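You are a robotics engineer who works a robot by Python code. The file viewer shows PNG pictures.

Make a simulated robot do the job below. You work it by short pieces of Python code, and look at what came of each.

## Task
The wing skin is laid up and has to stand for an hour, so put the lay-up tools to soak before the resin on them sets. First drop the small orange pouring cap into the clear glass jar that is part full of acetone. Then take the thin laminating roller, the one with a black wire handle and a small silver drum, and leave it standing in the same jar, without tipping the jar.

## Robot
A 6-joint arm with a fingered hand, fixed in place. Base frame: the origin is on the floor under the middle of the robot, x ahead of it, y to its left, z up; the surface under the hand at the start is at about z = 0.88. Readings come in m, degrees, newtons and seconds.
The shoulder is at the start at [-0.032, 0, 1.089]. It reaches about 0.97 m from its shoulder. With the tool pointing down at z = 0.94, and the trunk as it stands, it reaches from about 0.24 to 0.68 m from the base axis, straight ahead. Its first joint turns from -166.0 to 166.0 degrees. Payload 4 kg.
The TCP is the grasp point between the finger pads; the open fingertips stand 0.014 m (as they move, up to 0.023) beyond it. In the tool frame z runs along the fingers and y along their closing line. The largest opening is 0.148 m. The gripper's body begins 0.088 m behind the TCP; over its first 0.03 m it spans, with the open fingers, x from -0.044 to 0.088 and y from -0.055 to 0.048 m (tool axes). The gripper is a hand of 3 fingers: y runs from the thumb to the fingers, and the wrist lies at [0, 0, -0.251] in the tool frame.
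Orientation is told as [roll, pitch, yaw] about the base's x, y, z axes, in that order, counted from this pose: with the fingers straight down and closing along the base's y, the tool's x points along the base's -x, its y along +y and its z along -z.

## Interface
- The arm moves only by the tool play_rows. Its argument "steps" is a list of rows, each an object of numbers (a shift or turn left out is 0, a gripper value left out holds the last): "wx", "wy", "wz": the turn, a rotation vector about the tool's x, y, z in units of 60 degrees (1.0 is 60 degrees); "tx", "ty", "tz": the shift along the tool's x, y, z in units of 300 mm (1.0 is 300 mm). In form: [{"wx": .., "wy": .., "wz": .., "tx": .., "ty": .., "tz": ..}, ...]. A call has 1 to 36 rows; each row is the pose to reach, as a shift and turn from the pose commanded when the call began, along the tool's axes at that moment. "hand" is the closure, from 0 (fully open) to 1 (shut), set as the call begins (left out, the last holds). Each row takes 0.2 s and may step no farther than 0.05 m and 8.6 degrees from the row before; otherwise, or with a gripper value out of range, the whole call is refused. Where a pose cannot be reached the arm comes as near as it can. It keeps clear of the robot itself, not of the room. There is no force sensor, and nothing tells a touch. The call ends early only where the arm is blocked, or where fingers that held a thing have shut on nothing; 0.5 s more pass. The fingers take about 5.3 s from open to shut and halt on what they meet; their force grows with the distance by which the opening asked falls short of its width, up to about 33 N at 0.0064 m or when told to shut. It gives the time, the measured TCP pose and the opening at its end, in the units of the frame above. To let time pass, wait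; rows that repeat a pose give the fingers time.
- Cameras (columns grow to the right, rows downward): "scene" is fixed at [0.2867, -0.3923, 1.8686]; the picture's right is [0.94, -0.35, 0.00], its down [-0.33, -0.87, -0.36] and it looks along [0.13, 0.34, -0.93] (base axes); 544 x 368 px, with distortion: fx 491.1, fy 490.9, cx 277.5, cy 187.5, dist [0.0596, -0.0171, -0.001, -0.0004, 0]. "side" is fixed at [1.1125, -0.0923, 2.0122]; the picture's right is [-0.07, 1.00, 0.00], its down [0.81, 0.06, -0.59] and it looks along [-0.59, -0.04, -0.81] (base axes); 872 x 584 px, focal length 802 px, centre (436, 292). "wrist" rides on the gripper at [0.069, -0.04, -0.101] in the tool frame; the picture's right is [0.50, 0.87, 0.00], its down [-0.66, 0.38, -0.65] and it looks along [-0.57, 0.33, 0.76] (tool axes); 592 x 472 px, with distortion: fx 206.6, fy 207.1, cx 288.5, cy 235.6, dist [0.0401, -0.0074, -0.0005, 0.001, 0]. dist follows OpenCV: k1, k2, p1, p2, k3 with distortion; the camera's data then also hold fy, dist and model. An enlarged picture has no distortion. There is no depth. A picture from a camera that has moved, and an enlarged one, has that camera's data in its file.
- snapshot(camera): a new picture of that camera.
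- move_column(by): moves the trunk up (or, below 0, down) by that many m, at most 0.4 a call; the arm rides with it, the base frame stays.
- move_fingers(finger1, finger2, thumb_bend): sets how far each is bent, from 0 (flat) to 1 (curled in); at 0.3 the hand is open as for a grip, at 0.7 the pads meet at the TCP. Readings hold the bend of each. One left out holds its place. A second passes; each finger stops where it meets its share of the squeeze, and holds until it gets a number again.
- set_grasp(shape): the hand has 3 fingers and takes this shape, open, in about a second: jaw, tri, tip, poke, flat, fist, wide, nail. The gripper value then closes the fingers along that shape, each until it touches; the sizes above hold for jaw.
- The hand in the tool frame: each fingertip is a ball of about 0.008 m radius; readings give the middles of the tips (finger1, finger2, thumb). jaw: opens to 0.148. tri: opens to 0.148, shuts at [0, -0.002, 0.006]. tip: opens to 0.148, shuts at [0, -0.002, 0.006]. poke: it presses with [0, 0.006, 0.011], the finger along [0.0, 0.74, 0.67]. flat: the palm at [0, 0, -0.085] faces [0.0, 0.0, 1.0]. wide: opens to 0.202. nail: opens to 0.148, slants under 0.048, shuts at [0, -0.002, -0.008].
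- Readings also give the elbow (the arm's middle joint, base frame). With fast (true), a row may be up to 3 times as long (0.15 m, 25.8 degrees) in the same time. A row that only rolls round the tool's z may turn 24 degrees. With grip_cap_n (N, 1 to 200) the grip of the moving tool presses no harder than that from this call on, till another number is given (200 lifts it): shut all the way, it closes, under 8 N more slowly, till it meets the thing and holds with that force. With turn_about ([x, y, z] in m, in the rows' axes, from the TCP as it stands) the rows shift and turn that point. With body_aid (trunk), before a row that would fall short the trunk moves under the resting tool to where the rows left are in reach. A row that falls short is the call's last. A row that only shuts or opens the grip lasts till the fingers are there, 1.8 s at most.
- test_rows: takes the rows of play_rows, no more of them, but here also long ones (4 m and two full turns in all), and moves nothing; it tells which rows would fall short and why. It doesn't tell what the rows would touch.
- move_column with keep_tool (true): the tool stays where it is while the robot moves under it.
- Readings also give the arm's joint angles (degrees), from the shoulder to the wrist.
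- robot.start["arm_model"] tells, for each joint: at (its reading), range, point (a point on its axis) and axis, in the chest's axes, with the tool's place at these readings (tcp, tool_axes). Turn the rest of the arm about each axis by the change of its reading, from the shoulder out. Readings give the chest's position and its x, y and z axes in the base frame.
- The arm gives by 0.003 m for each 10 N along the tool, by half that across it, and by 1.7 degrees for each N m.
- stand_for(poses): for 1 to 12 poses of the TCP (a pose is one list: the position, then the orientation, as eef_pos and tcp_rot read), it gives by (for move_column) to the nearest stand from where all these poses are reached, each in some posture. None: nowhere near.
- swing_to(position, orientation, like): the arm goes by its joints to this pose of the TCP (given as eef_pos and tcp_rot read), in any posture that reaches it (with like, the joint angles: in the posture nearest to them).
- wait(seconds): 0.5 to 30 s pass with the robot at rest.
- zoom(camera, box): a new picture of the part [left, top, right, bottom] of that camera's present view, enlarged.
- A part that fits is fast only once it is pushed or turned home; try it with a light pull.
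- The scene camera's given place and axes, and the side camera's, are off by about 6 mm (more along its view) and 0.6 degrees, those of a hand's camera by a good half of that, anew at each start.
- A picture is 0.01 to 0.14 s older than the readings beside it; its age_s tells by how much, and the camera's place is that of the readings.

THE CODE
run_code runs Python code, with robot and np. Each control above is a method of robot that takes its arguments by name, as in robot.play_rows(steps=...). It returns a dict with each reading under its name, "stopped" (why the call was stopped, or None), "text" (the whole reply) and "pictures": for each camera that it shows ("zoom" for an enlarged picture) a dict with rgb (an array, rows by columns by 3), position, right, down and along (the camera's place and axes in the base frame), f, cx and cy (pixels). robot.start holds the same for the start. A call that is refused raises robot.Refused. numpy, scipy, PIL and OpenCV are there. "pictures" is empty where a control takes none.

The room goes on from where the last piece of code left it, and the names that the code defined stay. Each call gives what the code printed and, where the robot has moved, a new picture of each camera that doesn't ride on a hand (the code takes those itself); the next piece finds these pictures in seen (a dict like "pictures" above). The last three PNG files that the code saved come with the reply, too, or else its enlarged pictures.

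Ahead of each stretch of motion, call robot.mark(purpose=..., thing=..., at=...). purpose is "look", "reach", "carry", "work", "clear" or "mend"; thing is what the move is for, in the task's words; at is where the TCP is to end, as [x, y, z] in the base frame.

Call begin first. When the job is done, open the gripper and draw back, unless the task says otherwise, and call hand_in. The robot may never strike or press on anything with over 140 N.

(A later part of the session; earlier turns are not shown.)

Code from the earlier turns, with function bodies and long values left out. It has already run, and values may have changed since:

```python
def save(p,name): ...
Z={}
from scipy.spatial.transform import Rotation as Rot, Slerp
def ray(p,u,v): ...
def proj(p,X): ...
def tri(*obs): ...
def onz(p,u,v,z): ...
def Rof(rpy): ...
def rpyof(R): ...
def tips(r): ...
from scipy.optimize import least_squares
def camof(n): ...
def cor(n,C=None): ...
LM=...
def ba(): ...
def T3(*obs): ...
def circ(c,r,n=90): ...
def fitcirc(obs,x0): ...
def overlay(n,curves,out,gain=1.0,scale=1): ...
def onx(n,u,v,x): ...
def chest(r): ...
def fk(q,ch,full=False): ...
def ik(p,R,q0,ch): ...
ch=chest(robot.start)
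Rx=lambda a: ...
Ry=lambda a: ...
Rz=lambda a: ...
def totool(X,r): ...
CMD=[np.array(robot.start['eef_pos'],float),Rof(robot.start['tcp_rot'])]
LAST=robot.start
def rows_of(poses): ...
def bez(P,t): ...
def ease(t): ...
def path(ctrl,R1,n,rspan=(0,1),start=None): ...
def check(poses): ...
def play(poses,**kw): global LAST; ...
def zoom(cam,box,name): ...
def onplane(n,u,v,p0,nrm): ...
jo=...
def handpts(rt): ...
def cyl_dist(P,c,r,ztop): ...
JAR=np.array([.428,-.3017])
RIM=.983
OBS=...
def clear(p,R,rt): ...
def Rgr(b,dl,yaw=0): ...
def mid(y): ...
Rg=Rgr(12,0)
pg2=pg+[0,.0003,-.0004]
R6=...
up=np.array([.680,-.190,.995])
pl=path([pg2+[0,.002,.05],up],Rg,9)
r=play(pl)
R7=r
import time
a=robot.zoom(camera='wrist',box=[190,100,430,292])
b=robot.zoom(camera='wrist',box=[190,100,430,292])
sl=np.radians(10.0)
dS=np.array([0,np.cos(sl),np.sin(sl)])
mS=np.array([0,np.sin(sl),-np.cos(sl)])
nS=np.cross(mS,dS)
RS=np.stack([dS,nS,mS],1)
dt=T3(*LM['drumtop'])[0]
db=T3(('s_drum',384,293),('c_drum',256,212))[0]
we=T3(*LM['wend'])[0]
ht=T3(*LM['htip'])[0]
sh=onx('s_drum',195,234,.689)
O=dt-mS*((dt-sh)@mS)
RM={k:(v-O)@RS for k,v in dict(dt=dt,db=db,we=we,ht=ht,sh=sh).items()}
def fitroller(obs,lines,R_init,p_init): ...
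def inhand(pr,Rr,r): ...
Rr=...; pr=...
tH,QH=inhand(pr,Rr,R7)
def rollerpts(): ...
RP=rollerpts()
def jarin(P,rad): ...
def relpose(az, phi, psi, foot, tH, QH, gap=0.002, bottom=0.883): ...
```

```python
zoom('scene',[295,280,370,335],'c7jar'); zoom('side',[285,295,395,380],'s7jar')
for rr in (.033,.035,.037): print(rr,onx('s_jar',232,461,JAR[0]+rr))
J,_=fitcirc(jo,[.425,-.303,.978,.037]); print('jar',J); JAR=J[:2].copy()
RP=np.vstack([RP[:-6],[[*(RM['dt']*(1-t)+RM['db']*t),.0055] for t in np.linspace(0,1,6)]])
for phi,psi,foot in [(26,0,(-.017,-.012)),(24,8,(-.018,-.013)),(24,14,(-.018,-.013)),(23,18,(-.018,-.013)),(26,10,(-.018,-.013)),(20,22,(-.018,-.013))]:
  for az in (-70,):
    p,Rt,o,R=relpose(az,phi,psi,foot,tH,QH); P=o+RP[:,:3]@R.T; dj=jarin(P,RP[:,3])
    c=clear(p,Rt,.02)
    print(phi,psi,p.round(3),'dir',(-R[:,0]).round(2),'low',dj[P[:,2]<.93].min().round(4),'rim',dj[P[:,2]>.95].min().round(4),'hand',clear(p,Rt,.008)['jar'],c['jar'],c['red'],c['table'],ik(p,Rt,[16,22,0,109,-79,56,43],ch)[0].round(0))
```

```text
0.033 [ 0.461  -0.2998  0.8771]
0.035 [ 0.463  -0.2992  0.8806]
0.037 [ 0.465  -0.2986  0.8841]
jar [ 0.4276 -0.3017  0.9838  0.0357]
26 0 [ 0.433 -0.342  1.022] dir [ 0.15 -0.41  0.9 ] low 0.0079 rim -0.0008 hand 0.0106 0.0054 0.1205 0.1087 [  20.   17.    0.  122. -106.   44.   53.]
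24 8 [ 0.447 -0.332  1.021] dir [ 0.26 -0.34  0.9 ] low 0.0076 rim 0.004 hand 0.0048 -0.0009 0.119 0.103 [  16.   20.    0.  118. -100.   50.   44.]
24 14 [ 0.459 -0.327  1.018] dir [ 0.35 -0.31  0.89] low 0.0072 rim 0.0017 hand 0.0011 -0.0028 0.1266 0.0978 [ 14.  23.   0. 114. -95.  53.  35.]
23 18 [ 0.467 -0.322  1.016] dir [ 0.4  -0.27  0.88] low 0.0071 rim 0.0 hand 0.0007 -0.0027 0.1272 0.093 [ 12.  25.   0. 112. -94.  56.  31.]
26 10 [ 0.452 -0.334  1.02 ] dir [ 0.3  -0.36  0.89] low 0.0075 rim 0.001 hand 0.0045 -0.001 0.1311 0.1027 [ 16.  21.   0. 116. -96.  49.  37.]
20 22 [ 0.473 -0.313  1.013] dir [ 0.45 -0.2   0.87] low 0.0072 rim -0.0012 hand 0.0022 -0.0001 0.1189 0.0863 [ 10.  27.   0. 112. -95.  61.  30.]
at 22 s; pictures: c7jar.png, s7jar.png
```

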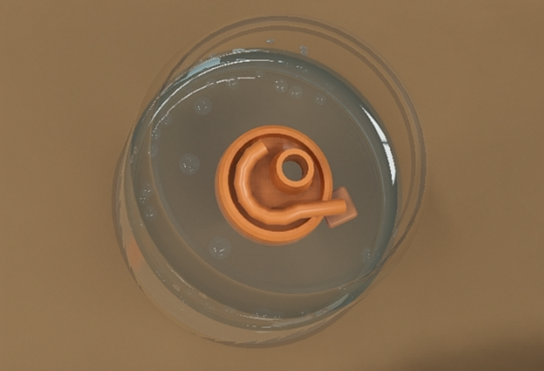

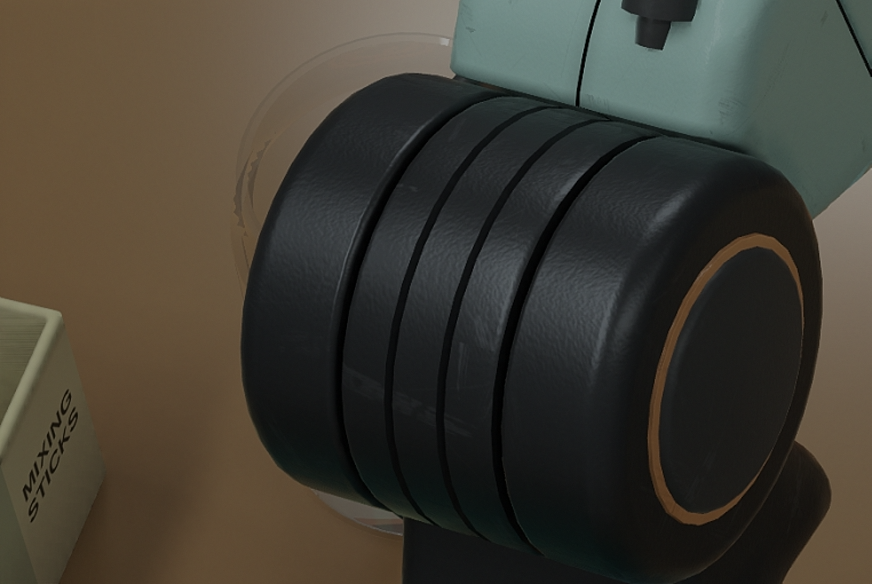

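```python
print('cap',onz(cor('c7jar'),275,183,.925),T3(('s4b',425,412),('w4b',305,236)))
pE,RE,oE,RrE=relpose(-75,24,0,(-.017,-.013),tH,QH)
top=pE+[0,0,.14]
pl=path([[.64,-.19,1.14],[.47,-.32,1.30],top],RE,22,(0.05,.85))
check(pl)
q=np.array(LAST['joint angles'])
for p,R in pl:
    q,e=ik(p,R,q,ch); out=[]
    for sld in (0,.07):
        P=p+(tH+(RP[:,:3]+[sld,0,0])@QH.T)@R.T
        out.append(round(min(float((cyl_dist(P,*o)-RP[:,3]).min()) for o in OBS.values()),3))
    print(p.round(3),q.round(0),round(e,1),min(clear(p,R,.008).values()),out)
```

```text
cap [ 0.43   -0.3023  0.925 ] (array([ 0.4371, -0.3008,  0.9284]), [0.0003, 0.0003])
max step 0.0289 6.2
every row is in reach
fingertips at the last pose, as now bent (base frame): [[0.432, -0.341, 1.158], [0.433, -0.344, 1.167], [0.42, -0.346, 1.162]]
[ 0.679 -0.19   0.997] [ 20.  54.   0.  32.  15.  77. -21.] 0.0 0.0499 [0.029, 0.052]
[ 0.677 -0.19   1.004] [ 20.  53.   0.  33.  14.  77. -21.] 0.0 0.0544 [0.035, 0.055]
[ 0.674 -0.191  1.016] [ 19.  51.   0.  35.  12.  76. -20.] 0.0 0.0619 [0.047, 0.062]
[ 0.668 -0.192  1.03 ] [ 19.  48.   0.  38.   9.  75. -20.] 0.0 0.0727 [0.065, 0.072]
[ 0.661 -0.195  1.047] [ 18.  44.   0.  41.   6.  74. -19.] 0.0 0.0868 [0.08, 0.077]
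[ 0.651 -0.199  1.066] [ 17.  41.   0.  45.   1.  73. -18.] 0.0 0.1038 [0.089, 0.08]
[ 0.639 -0.205  1.086] [ 16.  37.   0.  49.  -5.  71. -17.] 0.0 0.1231 [0.099, 0.083]
[ 0.626 -0.213  1.107] [ 14.  33.   0.  54. -11.  69. -16.] 0.0 0.1439 [0.111, 0.087]
[ 0.611 -0.222  1.128] [ 13.  29.   0.  59. -18.  67. -14.] 0.0 0.1642 [0.128, 0.093]
[ 0.594 -0.232  1.148] [ 13.  25.   0.  64. -25.  66. -12.] 0.0 0.1843 [0.127, 0.105]
[ 0.575 -0.244  1.167] [ 12.  21.   0.  70. -32.  64. -10.] 0.0 0.2032 [0.129, 0.123]
[ 0.556 -0.257  1.184] [ 12.  17.   0.  76. -39.  62.  -7.] 0.0 0.2075 [0.136, 0.128]
[ 0.535 -0.27   1.198] [ 12.  14.   0.  81. -46.  60.  -4.] 0.0 0.2127 [0.13, 0.127]
[ 0.514 -0.284  1.209] [ 12.  11.   0.  87. -53.  58.  -0.] 0.0 0.2155 [0.114, 0.095]
[ 0.493 -0.298  1.214] [ 13.   8.   0.  93. -59.  56.   3.] 0.0 0.215 [0.103, 0.064]
[ 0.473 -0.312  1.214] [ 14.   5.   0.  99. -66.  54.   8.] 0.0 0.208 [0.095, 0.039]
[ 0.456 -0.323  1.207] [ 16.   4.   0. 104. -71.  52.  12.] 0.0 0.1957 [0.086, 0.023]
[ 0.443 -0.33   1.195] [ 17.   3.   0. 108. -76.  50.  17.] 0.0 0.1818 [0.074, 0.01]
[ 0.435 -0.335  1.182] [ 17.   3.   0. 110. -79.  49.  20.] 0.0 0.169 [0.062, -0.002]
[ 0.431 -0.337  1.172] [ 18.   4.   0. 112. -80.  49.  22.] 0.0 0.1587 [0.051, -0.013]
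[ 0.428 -0.338  1.165] [ 18.   4.   0. 113. -81.  48.  24.] 0.0 0.1519 [0.044, -0.02]
[ 0.427 -0.339  1.163] [ 18.   4.   0. 113. -82.  48.  24.] 0.0 0.1494 [0.042, -0.022]
at 22 s; pictures: scene, side
```

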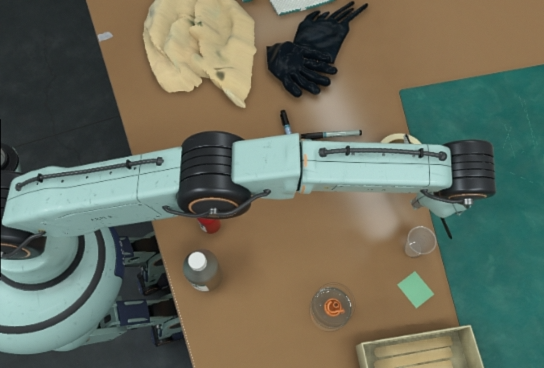

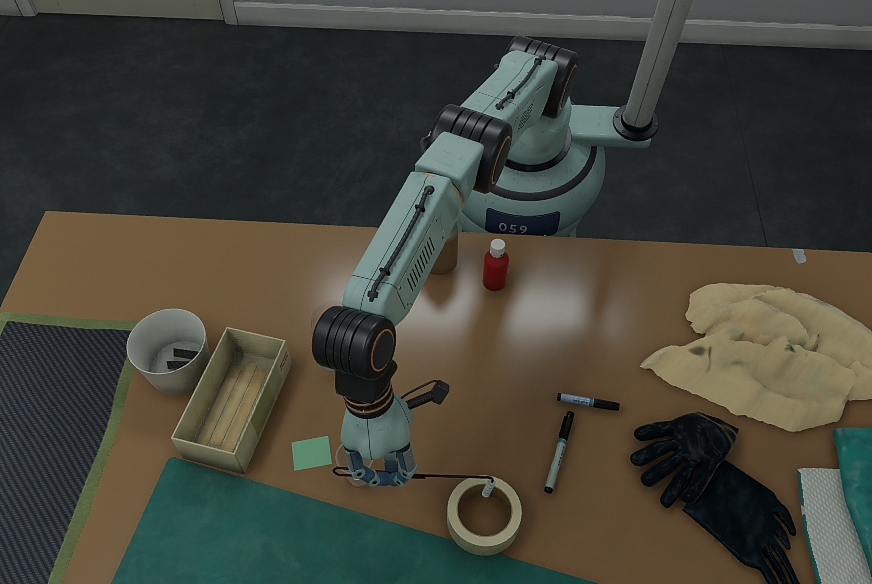

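```python
top=pE+[0,0,.172]
pl=path([[.65,-.19,1.12],[.48,-.31,1.25],top],RE,21,(0.05,.9))
check(pl)
robot.mark(purpose='carry',thing='thin laminating roller',at=[float(x) for x in pE])
r=play(pl); R8=r
Z['w8']=robot.snapshot(camera='wrist')['pictures']['wrist']; save(Z['w8'],'w8.png')
zoom('side',[210,160,450,390],'s8')
zoom('scene',[260,250,420,368],'c8');
```

```text
max step 0.028 6.1
every row is in reach
fingertips at the last pose, as now bent (base frame): [[0.432, -0.341, 1.19], [0.433, -0.344, 1.199], [0.419, -0.346, 1.194]]
time_s: 26.3
eef_pos: [0.4264, -0.3408, 1.194]
tcp_rot: [-2.7, -63.9, -72.9]
gripper_width: 0.0034
shape: jaw
bend: [0.71, 0.71, 0.69]
fingertips: [[0.0034, 0.0041, 0.0051], [-0.0053, 0.0036, 0.0039], [0.0002, -0.0079, 0.0048]]
joint angles: [18.5, 1.8, 0.0, 110.3, -77.3, 48.8, 17.8]
elbow: [0.0742, -0.0158, 1.4502]
joints allow a turn about the tool's z of: [150.0, -190.0]
trunk travel left (down, up): [-0.242, 0.075]
chest position: [-0.0616, 0.0006, 1.0936]
chest axes: [[0.9872, 0.0, -0.1598], [0.0, 1.0, 0.0], [0.1598, 0.0, 0.9872]]
stopped None err [-1.1 -2.1 -0.7] [-0.1 -0.2 -0.3]
at 26 s; pictures: scene, side, w8.png, s8.png, c8.png
```

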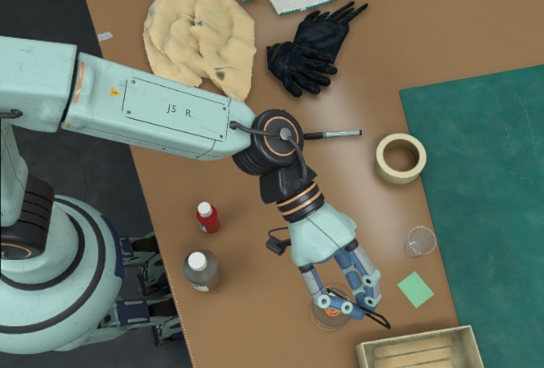

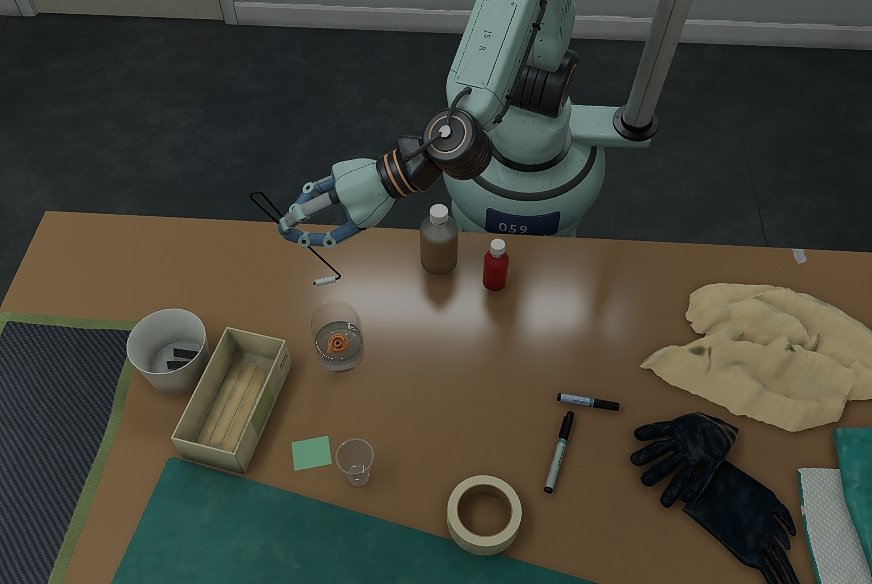

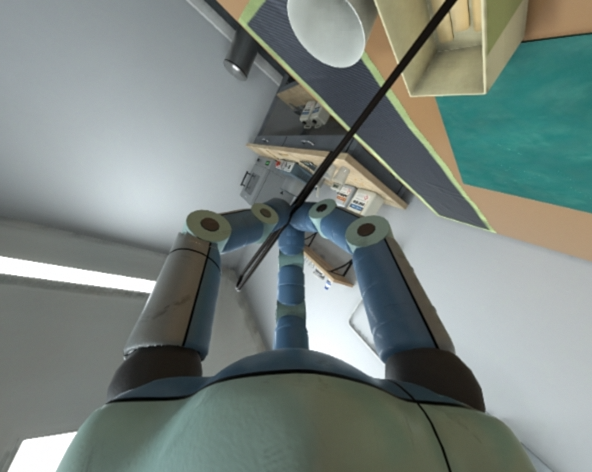

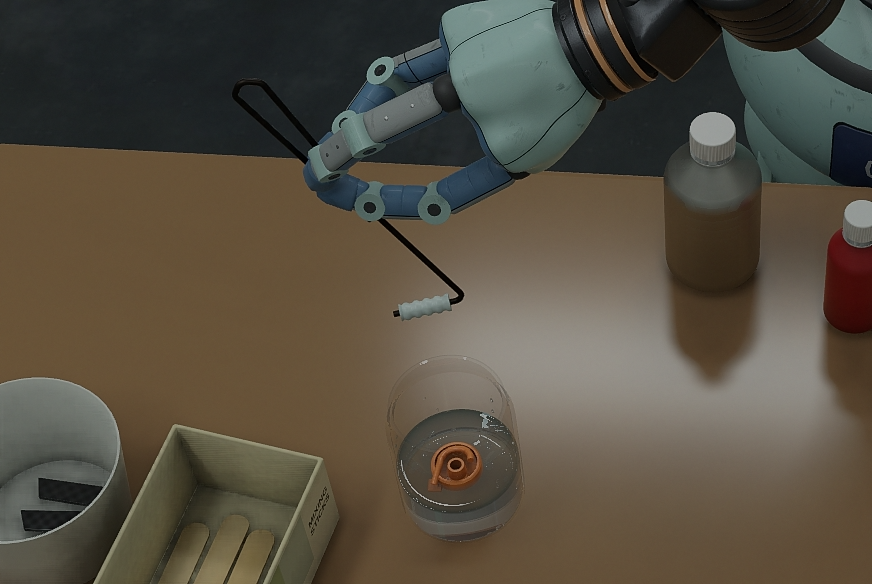

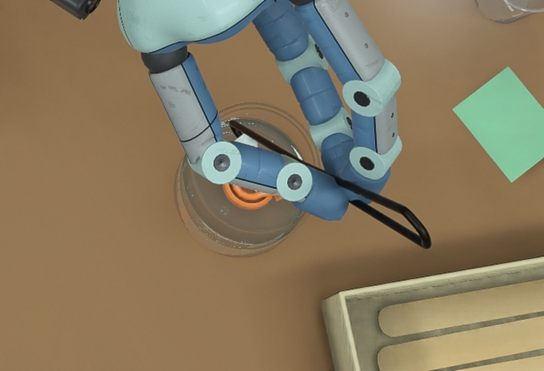

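```python
zoom('wrist',[190,100,430,292],'w8b')
zoom('side',[295,255,365,302],'s8d')
zoom('scene',[300,275,370,335],'c8d');
```

```text
at 26 s; pictures: w8b.png, s8d.png, c8d.png
```

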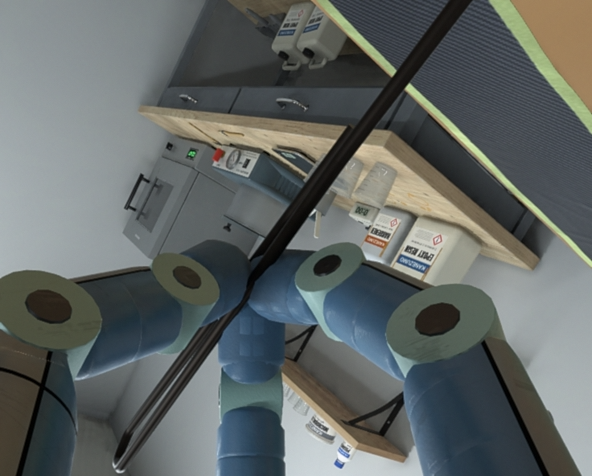

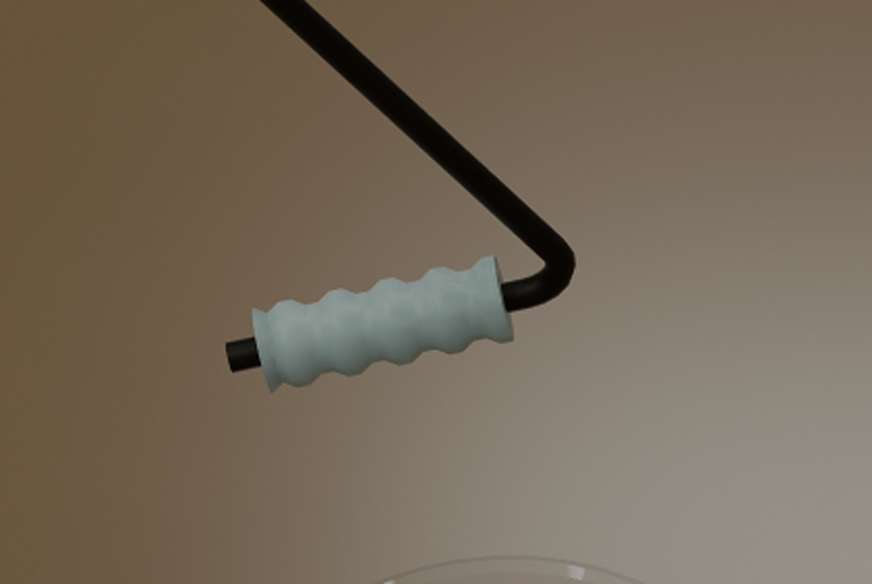

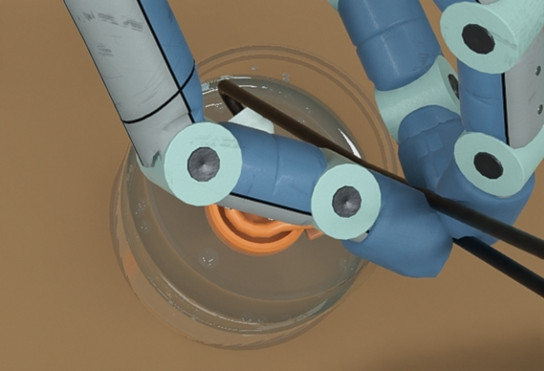

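```python
Rt8=Rof(R8['tcp_rot']); p8=np.array(R8['eef_pos'])
pr,Rr=fitroller([('we','w8b',349,126),('ht','w8b',117,471),('ht','s8',239,82),('ht','c8',430,243),('dt','s8d',504,299),('db','s8d',263,351)],[('w8',449,3),('s8d',283,0),('c8d',300,133),('c8d',230,89)],Rt8@QH,p8+Rt8@tH)
tH,QH=inhand(pr,Rr,R8)
print('bend',pr.round(4),T3(('s8d',560,262),('c8d',226,88)),'dt',(pr+Rr@RM['dt']).round(4),'db',(pr+Rr@RM['db']).round(4))
CAPF=T3(('c7jar',275,183),('s8',457,462))[0]; print('cap',CAPF)
ax=(RM['db']-RM['dt'])/np.linalg.norm(RM['db']-RM['dt']); e2=np.cross(ax,[0,1,0])
drum=[[*(RM['dt']*(1-t)+RM['db']*t+.005*(np.cos(a)*e2+np.sin(a)*np.array([0,1,0]))),0] for t in np.linspace(0,1,7) for a in np.linspace(0,6.28,12)]
RP=np.vstack([rollerpts()[:-6],drum,[[*(RM['db']+ax*.003),.002]]])
def evalp(p,Rt):
    P=p+(tH+RP[:,:3]@QH.T)@Rt.T; dj=jarin(P,RP[:,3])
    dr=np.hypot(*(P[:,:2]-CAPF[:2]).T)-.016; dz=np.abs(P[:,2]-(CAPF[2]-.005))-.005
    dc=np.where((dr<0)&(dz<0),dr,np.hypot(np.maximum(dr,0),np.maximum(dz,0)))-RP[:,3]
    return dict(zmin=(P[:,2]-RP[:,3]).min().round(4),wall=dj.min().round(4),cap=dc.min().round(4),hand=clear(p,Rt,.008)['jar'],handopen=clear(p,Rt,.02)['jar'])
for phi,psi,foot,gap in [(24,0,(-.018,-.012),.10),(24,0,(-.018,-.012),.09),(24,0,(-.018,-.018),.035),(24,0,(-.018,-.018),.025),(24,0,(-.018,-.014),.002),(25,0,(-.018,-.01),.002),(25,0,(-.017,-.006),.002),(26,0,(-.018,-.006),.002)]:
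    p,Rt,o,R=relpose(-75,phi,psi,foot,tH,QH,gap); print(phi,foot,gap,p.round(4),np.degrees(Rot.from_matrix(Rt@Rt8.T).as_rotvec()).round(1),{k:float(v) for k,v in evalp(p,Rt).items()})
H=handpts(.008); overlay('s8',[p8+H[:,:3]@Rt8.T,pr+RP[:,:3]@Rr.T,circ([*JAR,RIM],.0358)],'o1.png',1.3)
overlay('c8d',[p8+H[:,:3]@Rt8.T,pr+RP[:,:3]@Rr.T,circ([*JAR,RIM],.0358)],'o2.png',1.3,2)
```

```text
rms 1.03
in hand [0.1343 0.0009 0.0036] [-4.3 -0.8  1.6]
bend [ 0.4107 -0.2872  1.0718] (array([ 0.4105, -0.287 ,  1.0709]), [0.0, 0.0]) dt [ 0.413  -0.294   1.0684] db [ 0.422  -0.3216  1.0657]
cap [ 0.4305 -0.3018  0.9216]
24 (-0.018, -0.012) 0.1 [ 0.4281 -0.3379  1.1165] [-1.8  1.7 -2.8] {'zmin': 0.983, 'wall': 0.0072, 'cap': 0.0617, 'hand': 0.1011, 'handopen': 0.0955}
24 (-0.018, -0.012) 0.09 [ 0.4281 -0.3379  1.1065] [-1.8  1.7 -2.8] {'zmin': 0.973, 'wall': 0.006, 'cap': 0.0517, 'hand': 0.0911, 'handopen': 0.0855}
24 (-0.018, -0.018) 0.035 [ 0.4223 -0.3394  1.0515] [-1.8  1.7 -2.8] {'zmin': 0.918, 'wall': 0.0061, 'cap': 0.0011, 'hand': 0.0361, 'handopen': 0.0305}
24 (-0.018, -0.018) 0.025 [ 0.4223 -0.3394  1.0415] [-1.8  1.7 -2.8] {'zmin': 0.908, 'wall': 0.0061, 'cap': -0.0001, 'hand': 0.0261, 'handopen': 0.0205}
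24 (-0.018, -0.014) 0.002 [ 0.4262 -0.3384  1.0185] [-1.8  1.7 -2.8] {'zmin': 0.885, 'wall': 0.0009, 'cap': 0.0004, 'hand': 0.0031, 'handopen': -0.0025}
25 (-0.018, -0.01) 0.002 [ 0.4306 -0.3394  1.0182] [-0.9  2.  -2.8] {'zmin': 0.885, 'wall': 0.001, 'cap': -0.0028, 'hand': 0.0037, 'handopen': -0.0018}
25 (-0.017, -0.006) 0.002 [ 0.4347 -0.3394  1.0182] [-0.9  2.  -2.8] {'zmin': 0.885, 'wall': 0.0011, 'cap': -0.0067, 'hand': 0.0037, 'handopen': -0.0018}
26 (-0.018, -0.006) 0.002 [ 0.435  -0.3405  1.0178] [ 0.1  2.3 -2.8] {'zmin': 0.885, 'wall': 0.0006, 'cap': -0.0063, 'hand': 0.0042, 'handopen': -0.0012}
at 26 s; pictures: o1.png, o2.png
```

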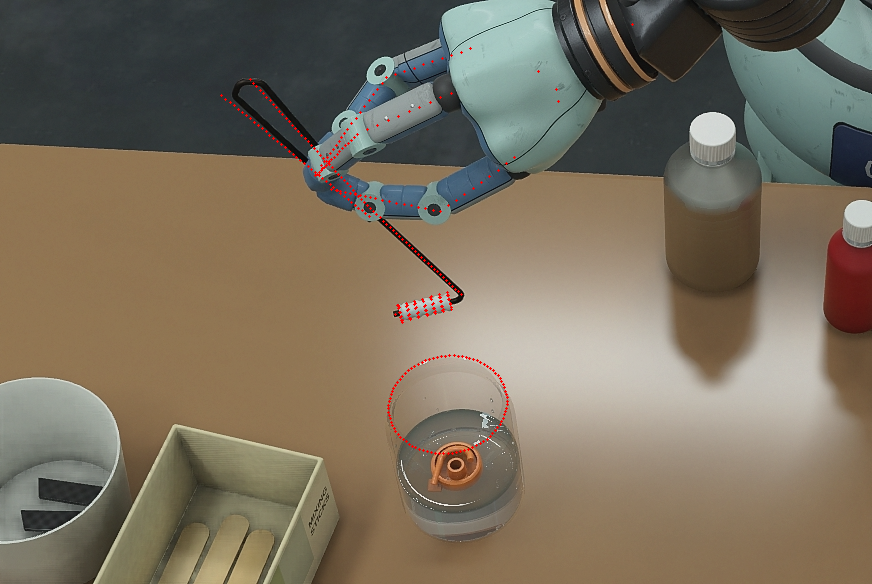

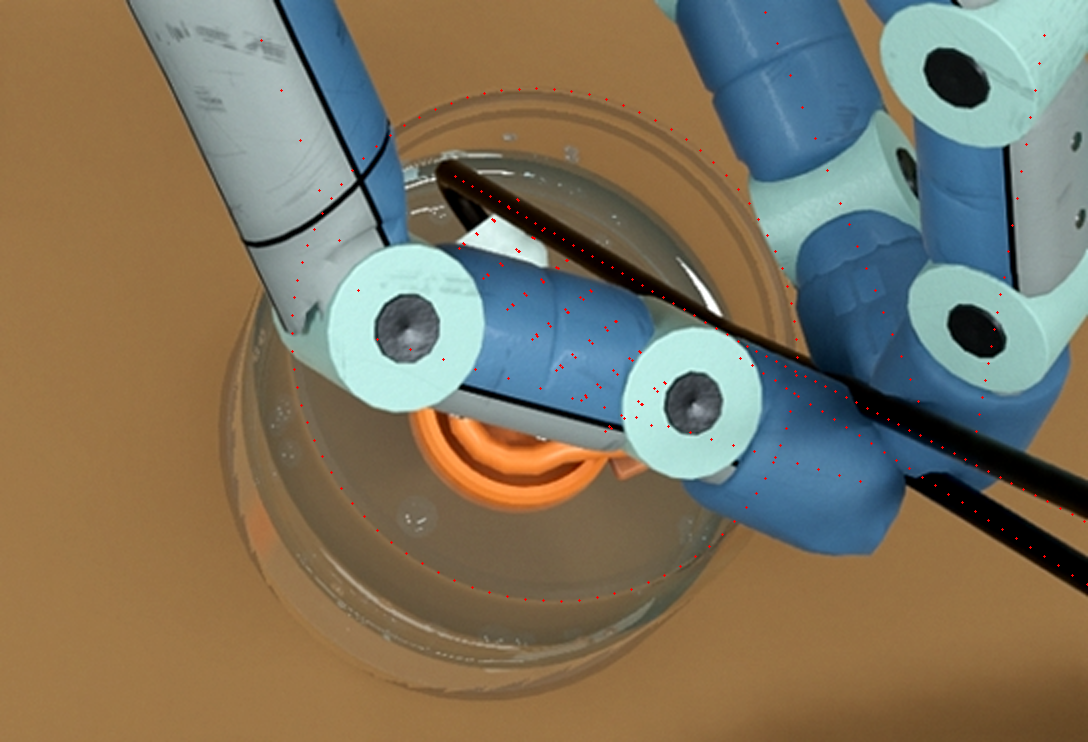

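```python
res=[]
for phi in (16,18,20,22,24,26,28):
  for psi in (-16,-12,-8,-4,0,4):
    for fh in (-.022,-.02,-.018,-.015):
      for fl in (-.014,-.01,-.006,-.002,.004):
        p,Rt,o,R=relpose(-75,phi,psi,(fh,fl),tH,QH,.005); e=evalp(p,Rt)
        if e['wall']>=.0025: res.append((float(e['hand']),float(e['handopen']),float(e['wall']),float(e['cap']),phi,psi,fh,fl))
res.sort(reverse=True)
for x in res[:12]: print(x)
print()
for x in [x for x in res if x[3]>-.004][:8]: print(x)
```

```text
(0.0101, 0.0053, 0.0045, -0.0049, 26, -8, -0.022, 0.004)
(0.0101, 0.0053, 0.0029, -0.0069, 26, -8, -0.02, 0.004)
(0.0101, 0.0053, 0.0025, -0.0029, 26, -8, -0.022, -0.002)
(0.0099, 0.0049, 0.0031, -0.0057, 28, -4, -0.022, 0.004)
(0.0096, 0.005, 0.0043, -0.0039, 24, -12, -0.022, 0.004)
(0.0096, 0.005, 0.0027, -0.0059, 24, -12, -0.02, 0.004)
(0.009, 0.004, 0.0072, -0.0042, 24, -8, -0.022, 0.004)
(0.009, 0.004, 0.0055, -0.0062, 24, -8, -0.02, 0.004)
(0.009, 0.004, 0.0048, -0.0022, 24, -8, -0.022, -0.002)
(0.009, 0.004, 0.0039, -0.0081, 24, -8, -0.018, 0.004)
(0.009, 0.004, 0.0034, -0.0039, 24, -8, -0.02, -0.002)
(0.009, 0.004, 0.0029, -0.0006, 24, -8, -0.022, -0.006)

(0.0101, 0.0053, 0.0025, -0.0029, 26, -8, -0.022, -0.002)
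(0.0096, 0.005, 0.0043, -0.0039, 24, -12, -0.022, 0.004)
(0.009, 0.004, 0.0048, -0.0022, 24, -8, -0.022, -0.002)
(0.009, 0.004, 0.0034, -0.0039, 24, -8, -0.02, -0.002)
(0.009, 0.004, 0.0029, -0.0006, 24, -8, -0.022, -0.006)
(0.0089, 0.0038, 0.0048, -0.0036, 26, -4, -0.022, -0.002)
(0.0089, 0.0038, 0.0037, -0.0014, 26, -4, -0.022, -0.006)
(0.0084, 0.0036, 0.0029, -0.0015, 22, -12, -0.022, -0.002)
at 26 s; pictures: none, as the robot has not moved
```

```python
from scipy.interpolate import PchipInterpolator
wps=[(p8,Rt8)]+[relpose(-75,phi,psi,f,tH,QH,g)[:2] for phi,psi,f,g in [(25,0,(-.018,-.012),.11),(25,0,(-.018,-.013),.08),(25,0,(-.018,-.018),.045),(25,-1,(-.0185,-.017),.028),(25,-7,(-.021,-.003),.005)]]
zs=np.array([p8[2]-w[0][2] for w in wps])
fp=PchipInterpolator(zs,np.array([w[0] for w in wps])); fr=PchipInterpolator(zs,np.array([Rot.from_matrix(w[1]@Rt8.T).as_rotvec() for w in wps]))
n=18
us=[zs[-1]*(1-(1-ease(i/n))**1.35) for i in range(1,n+1)]
des=[(fp(u),Rot.from_rotvec(fr(u)).as_matrix()@Rt8) for u in us]
dp=CMD[0]-p8; dR=CMD[1]@Rt8.T
pl=[(p+dp*(1-.3*i/n),dR@R) for i,(p,R) in enumerate(des)]
for p,R in des: print(p.round(4),{k:float(v) for k,v in evalp(p,R).items()},clear(p,R,.008)['red'])
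check(pl)
```

```text
[ 0.4266 -0.3407  1.1919] {'zmin': 1.0587, 'wall': 0.0766, 'cap': 0.1373, 'hand': 0.1785, 'handopen': 0.1732} 0.2365
[ 0.427  -0.3406  1.186 ] {'zmin': 1.0528, 'wall': 0.0708, 'cap': 0.1314, 'hand': 0.1725, 'handopen': 0.1671} 0.2323
[ 0.4275 -0.3404  1.1769] {'zmin': 1.0437, 'wall': 0.0617, 'cap': 0.1223, 'hand': 0.1631, 'handopen': 0.1577} 0.2258
[ 0.428  -0.3402  1.1652] {'zmin': 1.032, 'wall': 0.0501, 'cap': 0.1105, 'hand': 0.1511, 'handopen': 0.1456} 0.2178
[ 0.4284 -0.3401  1.1514] {'zmin': 1.0182, 'wall': 0.0367, 'cap': 0.0968, 'hand': 0.1371, 'handopen': 0.1316} 0.2087
[ 0.4286 -0.34    1.1363] {'zmin': 1.0031, 'wall': 0.0226, 'cap': 0.0817, 'hand': 0.1218, 'handopen': 0.1163} 0.1993
[ 0.4286 -0.34    1.1204] {'zmin': 0.9872, 'wall': 0.0099, 'cap': 0.0659, 'hand': 0.1059, 'handopen': 0.1004} 0.19
[ 0.4281 -0.3401  1.1044] {'zmin': 0.9712, 'wall': 0.0058, 'cap': 0.0499, 'hand': 0.0899, 'handopen': 0.0843} 0.1813
[ 0.427  -0.3404  1.0887] {'zmin': 0.9555, 'wall': 0.0087, 'cap': 0.0345, 'hand': 0.0742, 'handopen': 0.0687} 0.1736
[ 0.4246 -0.3412  1.0739] {'zmin': 0.9408, 'wall': 0.0072, 'cap': 0.0203, 'hand': 0.0594, 'handopen': 0.0539} 0.1623
[ 0.4228 -0.3415  1.0605] {'zmin': 0.9273, 'wall': 0.0061, 'cap': 0.0079, 'hand': 0.046, 'handopen': 0.0405} 0.15
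[ 0.4218 -0.3414  1.0487] {'zmin': 0.9155, 'wall': 0.0066, 'cap': -0.0003, 'hand': 0.0345, 'handopen': 0.029} 0.1393
[ 0.4216 -0.3411  1.039 ] {'zmin': 0.9057, 'wall': 0.0085, 'cap': -0.0026, 'hand': 0.0252, 'handopen': 0.0198} 0.1304
[ 0.4217 -0.3403  1.0313] {'zmin': 0.8981, 'wall': 0.0058, 'cap': 0.0015, 'hand': 0.0184, 'handopen': 0.0131} 0.123
[ 0.4219 -0.3395  1.0259] {'zmin': 0.8929, 'wall': 0.0042, 'cap': -0.0005, 'hand': 0.0137, 'handopen': 0.0085} 0.1173
[ 0.422  -0.3389  1.0226] {'zmin': 0.8897, 'wall': 0.0035, 'cap': -0.0025, 'hand': 0.0109, 'handopen': 0.0058} 0.1138
[ 0.4221 -0.3386  1.021 ] {'zmin': 0.8883, 'wall': 0.0034, 'cap': -0.003, 'hand': 0.0096, 'handopen': 0.0046} 0.1121
[ 0.4221 -0.3386  1.0207] {'zmin': 0.888, 'wall': 0.0033, 'cap': -0.0031, 'hand': 0.0093, 'handopen': 0.0043} 0.1118
max step 0.0161 1.8
every row is in reach
fingertips at the last pose, as now bent (base frame): [[0.427, -0.34, 1.017], [0.428, -0.343, 1.026], [0.415, -0.344, 1.019]]
at 26 s; pictures: scene, side
```

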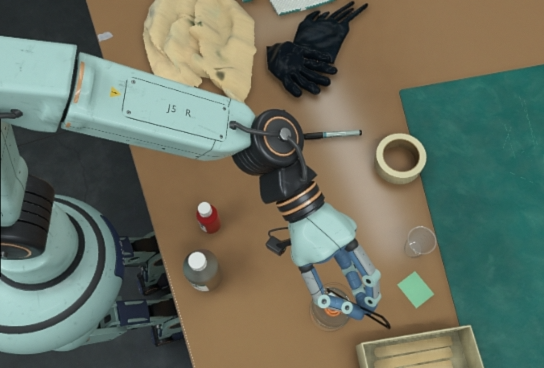

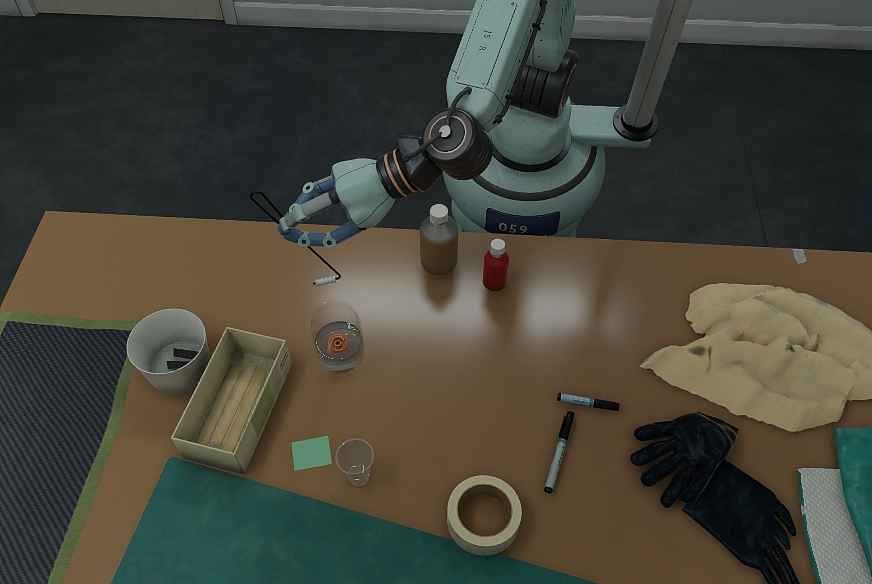

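```python
robot.mark(purpose='carry',thing='thin laminating roller',at=[float(x) for x in des[-1][0]])
r=play(pl); R9=r
print(evalp(np.array(r['eef_pos']),Rof(r['tcp_rot'])))
Z['w9']=robot.snapshot(camera='wrist')['pictures']['wrist']; save(Z['w9'],'w9.png')
zoom('side',[250,255,430,385],'s9')
zoom('scene',[275,265,395,350],'c9');
```

```text
time_s: 30.4
eef_pos: [0.4231, -0.3375, 1.0214]
tcp_rot: [8.4, -63.7, -85.3]
gripper_width: 0.0034
shape: jaw
bend: [0.71, 0.71, 0.69]
fingertips: [[0.0034, 0.0041, 0.0051], [-0.0053, 0.0036, 0.0039], [0.0002, -0.0079, 0.0048]]
joint angles: [16.9, 18.3, 0.0, 121.1, -100.5, 49.9, 59.5]
elbow: [0.1701, -0.0465, 1.4034]
joints allow a turn about the tool's z of: [110.0, -230.0]
trunk travel left (down, up): [-0.242, 0.075]
chest position: [-0.0616, 0.0005, 1.0936]
chest axes: [[0.9871, 0.0, -0.1598], [0.0, 1.0, 0.0001], [0.1598, -0.0001, 0.9871]]
stopped None err [ 0.2 -0.4  0.1] [-0.  -0.2  0.1]
{'zmin': np.float64(0.8887), 'wall': np.float64(0.0047), 'cap': np.float64(-0.0029), 'hand': 0.01, 'handopen': 0.005}
at 30 s; pictures: scene, side, w9.png, s9.png, c9.png
```

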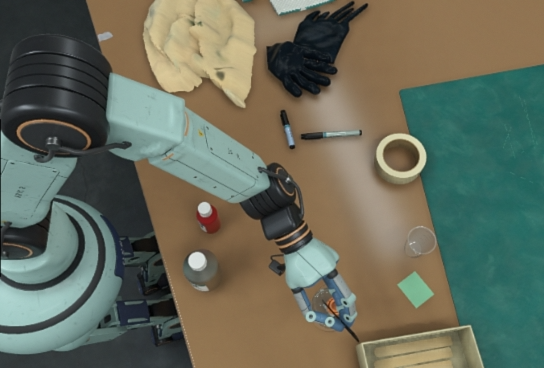

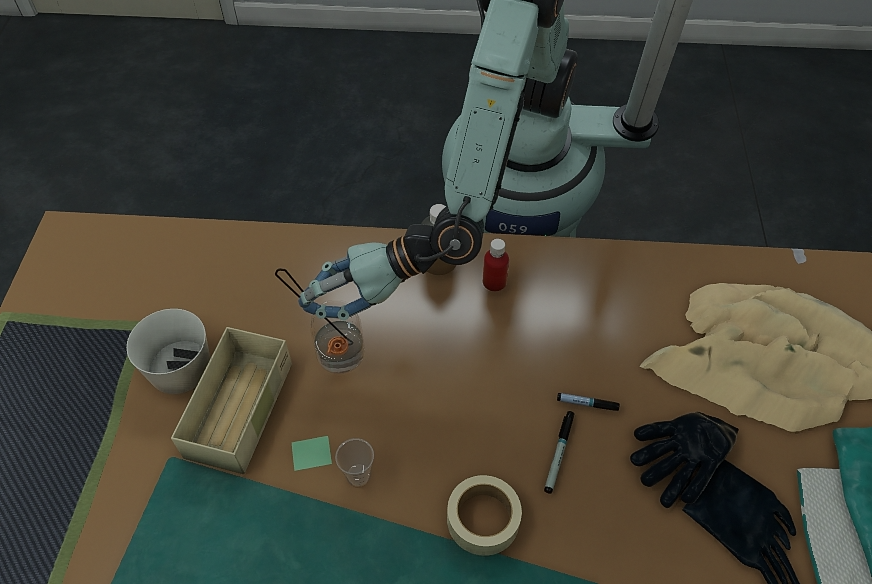

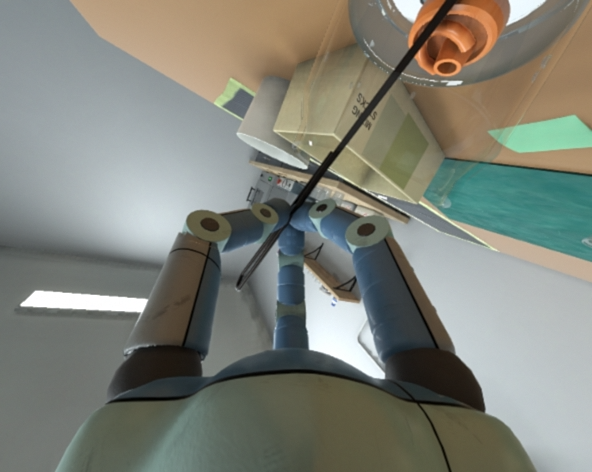

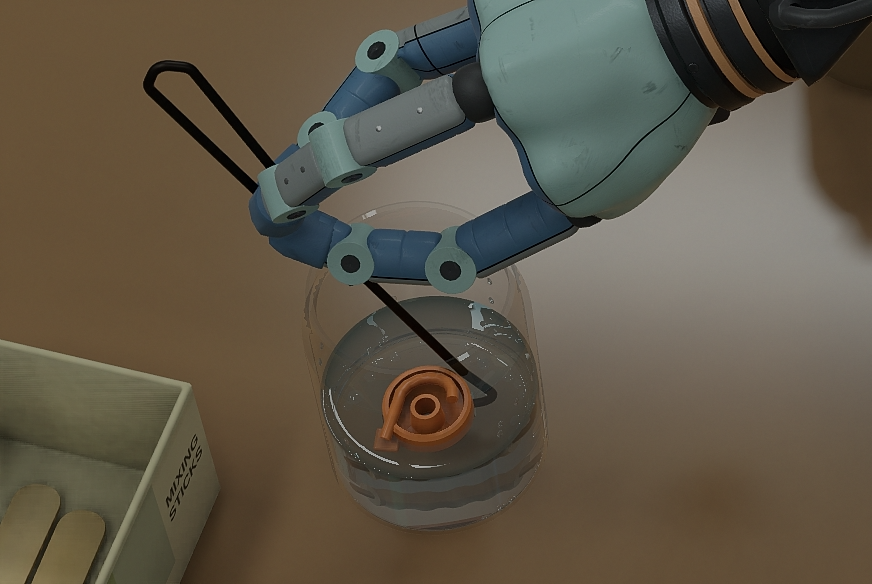

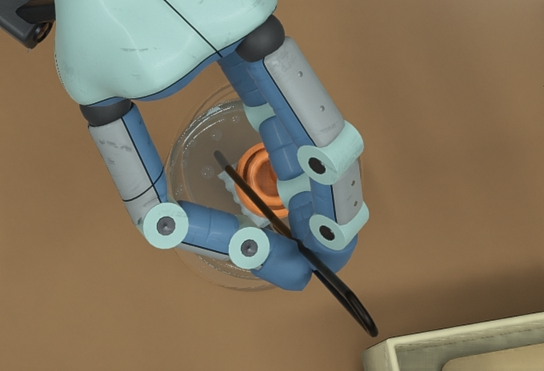

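```python
robot.mark(purpose='clear',thing='thin laminating roller',at=[float(x) for x in CMD[0]])
r=play([tuple(CMD)],hand=0.83); R10=r
Z['w10']=robot.snapshot(camera='wrist')['pictures']['wrist']; save(Z['w10'],'w10.png')
zoom('side',[250,255,430,385],'s10')
zoom('scene',[275,265,395,350],'c10');
```

```text
time_s: 31.5
eef_pos: [0.4227, -0.3373, 1.0217]
tcp_rot: [8.3, -63.8, -85.3]
gripper_width: 0.025
shape: jaw
bend: [0.63, 0.63, 0.63]
fingertips: [[0.0178, 0.01, 0.0055], [-0.0184, 0.0098, 0.0062], [0.0003, -0.0207, 0.0063]]
joint angles: [16.9, 18.2, 0.0, 121.1, -100.5, 50.0, 59.5]
elbow: [0.1701, -0.0465, 1.4034]
joints allow a turn about the tool's z of: [110.0, -230.0]
trunk travel left (down, up): [-0.242, 0.075]
chest position: [-0.0617, 0.0006, 1.0936]
chest axes: [[0.9872, 0.0, -0.1597], [0.0, 1.0, 0.0], [0.1597, 0.0, 0.9872]]
stopped None err [-0.2 -0.2  0.4] [-0.2 -0.1  0. ]
at 32 s; pictures: scene, side, w10.png, s10.png, c10.png
```

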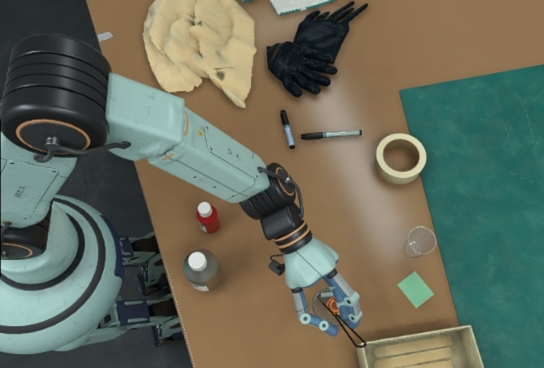

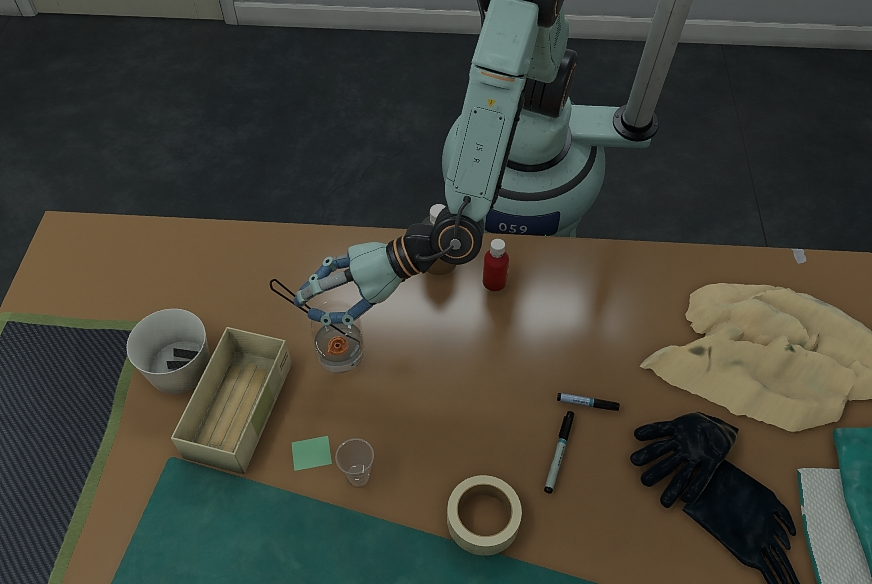

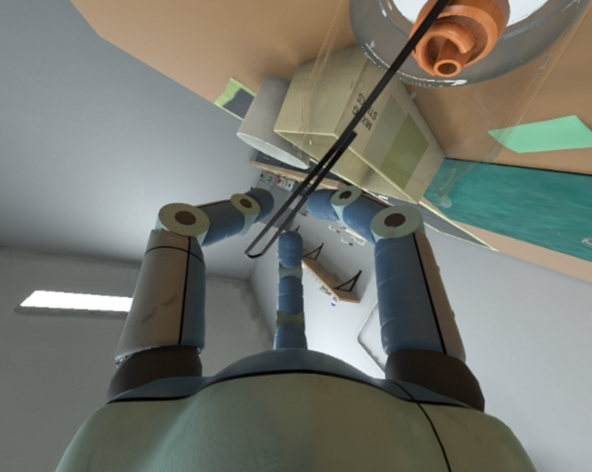

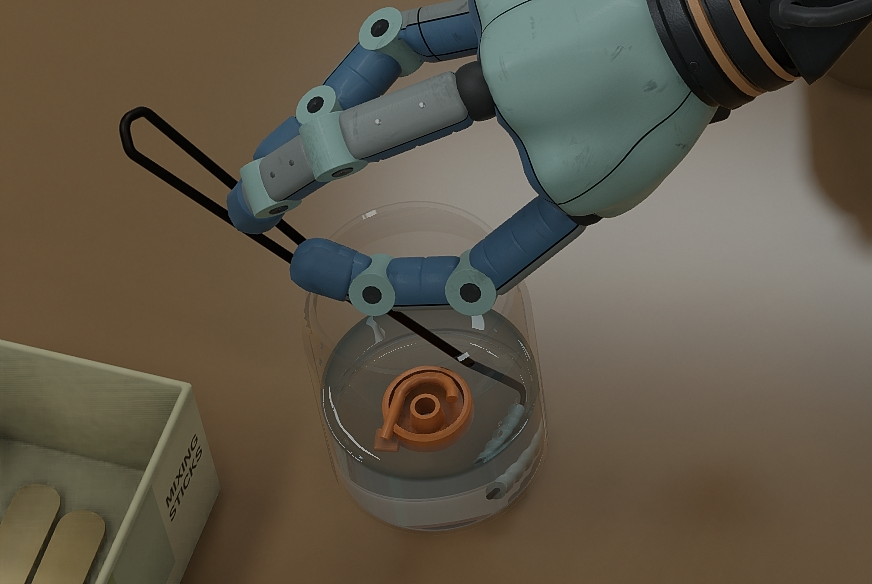

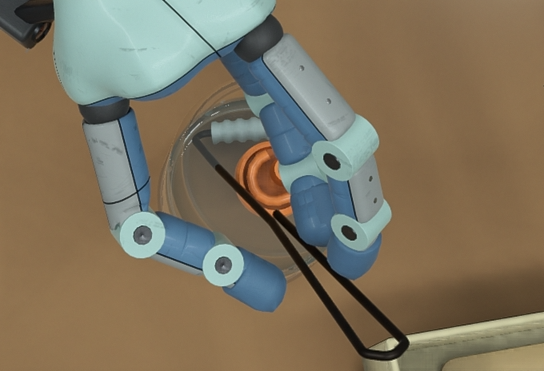

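```python
zoom('wrist',[220,115,400,270],'w10z')
pr,Rr=fitroller([('we','w10',355,134),('we','c10',277,213),('ht','w10',251,258),('ht','s10',124,115),('ht','c10',388,361)],[('w10',441,2),('s10',420,331),('c10',230,178)],Rr@Rx(-70),np.array([.41,-.275,.89]))
print(pr.round(4),'lean',np.degrees(np.arccos(-Rr[2,0])).round(1)); inhand(pr,Rr,R10)
PR=pr+RP[:,:3]@Rr.T
def hand_roller(p,R,rt):
    H=handpts(rt); P=p+H[:,:3]@R.T
    return round(float((np.linalg.norm(P[:,None]-PR[None],axis=2)-H[:,3:4]-RP[None,:,3]).min()),4)
zt=CMD[1][:,2]; print(zt)
endp=CMD[0]-zt*.10+[0,0,.07]
pl=path([CMD[0]-zt*.045+[0,0,.02],endp],CMD[1],10)
for i,(p,R) in enumerate([tuple(CMD)]+pl): print(p.round(3),hand_roller(p,R,.0205),clear(p,R,.0205)['jar'],min(clear(p,R,.0205).values()))
check(pl)
```

```text
rms 0.49
[ 0.4148 -0.2717  0.89  ] lean 32.4
in hand [ 0.1474 -0.0023 -0.0014] [-89.7   4.8   5. ]
[ 0.21511942 -0.87198146 -0.43974079]
[ 0.423 -0.337  1.021] -0.0007 0.0048 0.0048
[ 0.422 -0.334  1.024] 0.0024 0.0076 0.0076
[ 0.42  -0.327  1.032] 0.0122 0.0156 0.0156
[ 0.418 -0.316  1.044] 0.0275 0.029 0.029
[ 0.415 -0.304  1.059] 0.0461 0.0458 0.0458
[ 0.411 -0.291  1.076] 0.0663 0.0645 0.0645
[ 0.408 -0.278  1.093] 0.0864 0.0831 0.0811
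[ 0.406 -0.267  1.109] 0.1046 0.1 0.0885
[ 0.403 -0.258  1.123] 0.1196 0.1141 0.0966
[ 0.402 -0.252  1.132] 0.1297 0.1241 0.1029
[ 0.401 -0.25   1.135] 0.1334 0.1278 0.1054
max step 0.0215 0.0
every row is in reach
fingertips at the last pose, as now bent (base frame): [[0.411, -0.246, 1.118], [0.413, -0.262, 1.15], [0.382, -0.26, 1.132]]
at 32 s; pictures: scene, side, w10z.png
```

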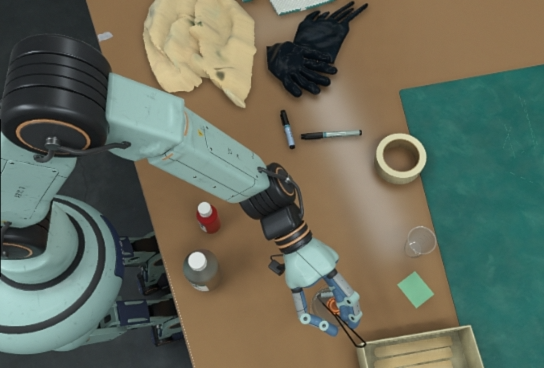

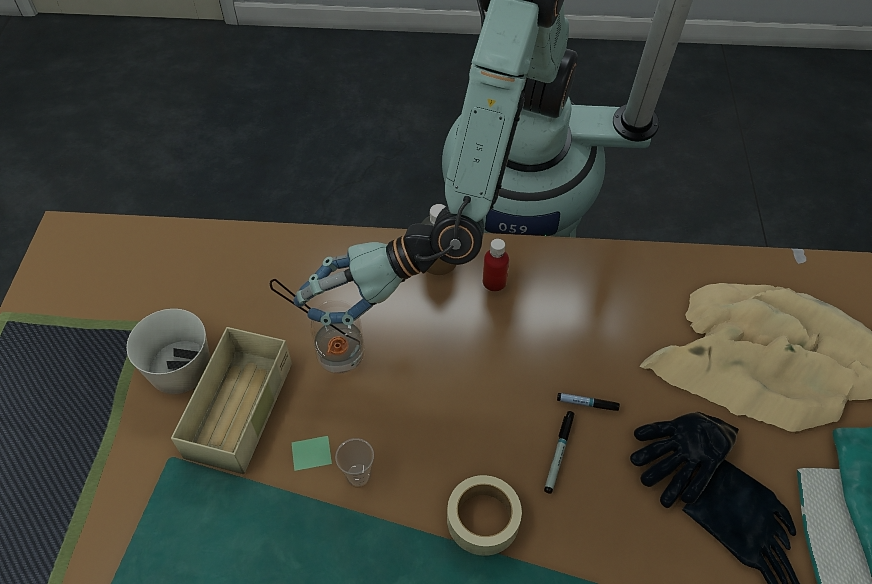

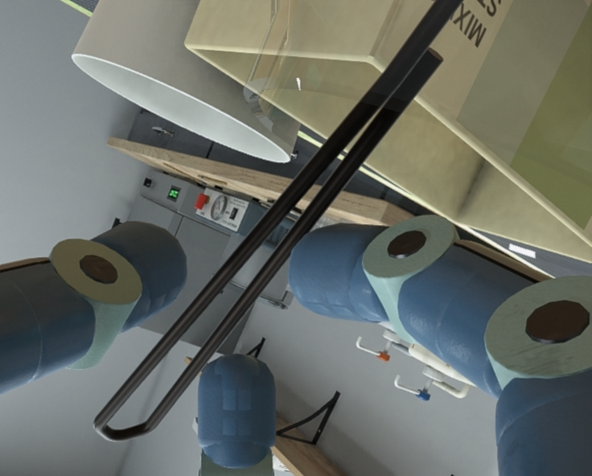

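```python
endp=CMD[0]-zt*.13+[0,0,.08]
pl=path([CMD[0]-zt*.05+[0,0,.025],endp],CMD[1],12)
robot.mark(purpose='clear',thing='thin laminating roller',at=[float(x) for x in endp])
r=play(pl,hand=0.0)
time.sleep(2)
zoom('side',[250,255,430,385],'s11')
zoom('scene',[275,265,395,350],'c11');
```

```text
time_s: 34.2
eef_pos: [0.3949, -0.2249, 1.1596]
tcp_rot: [8.4, -63.7, -85.3]
gripper_width: 0.1471
shape: jaw
bend: [0.3, 0.3, 0.29]
fingertips: [[0.0714, 0.0408, 0.0058], [-0.0707, 0.0411, 0.0055], [-0.0005, -0.0817, 0.0062]]
joint angles: [1.0, -2.7, 0.0, 122.6, -77.3, 62.8, 36.7]
elbow: [0.0476, -0.0016, 1.4585]
joints allow a turn about the tool's z of: [130.0, -200.0]
trunk travel left (down, up): [-0.242, 0.075]
chest position: [-0.0617, 0.0006, 1.0936]
chest axes: [[0.9872, 0.0, -0.1597], [0.0, 1.0, 0.0], [0.1597, 0.0, 0.9872]]
stopped None err [-0.  -1.2  1.2] [-0.  -0.2  0.1]
at 35 s; pictures: scene, side, s11.png, c11.png
```

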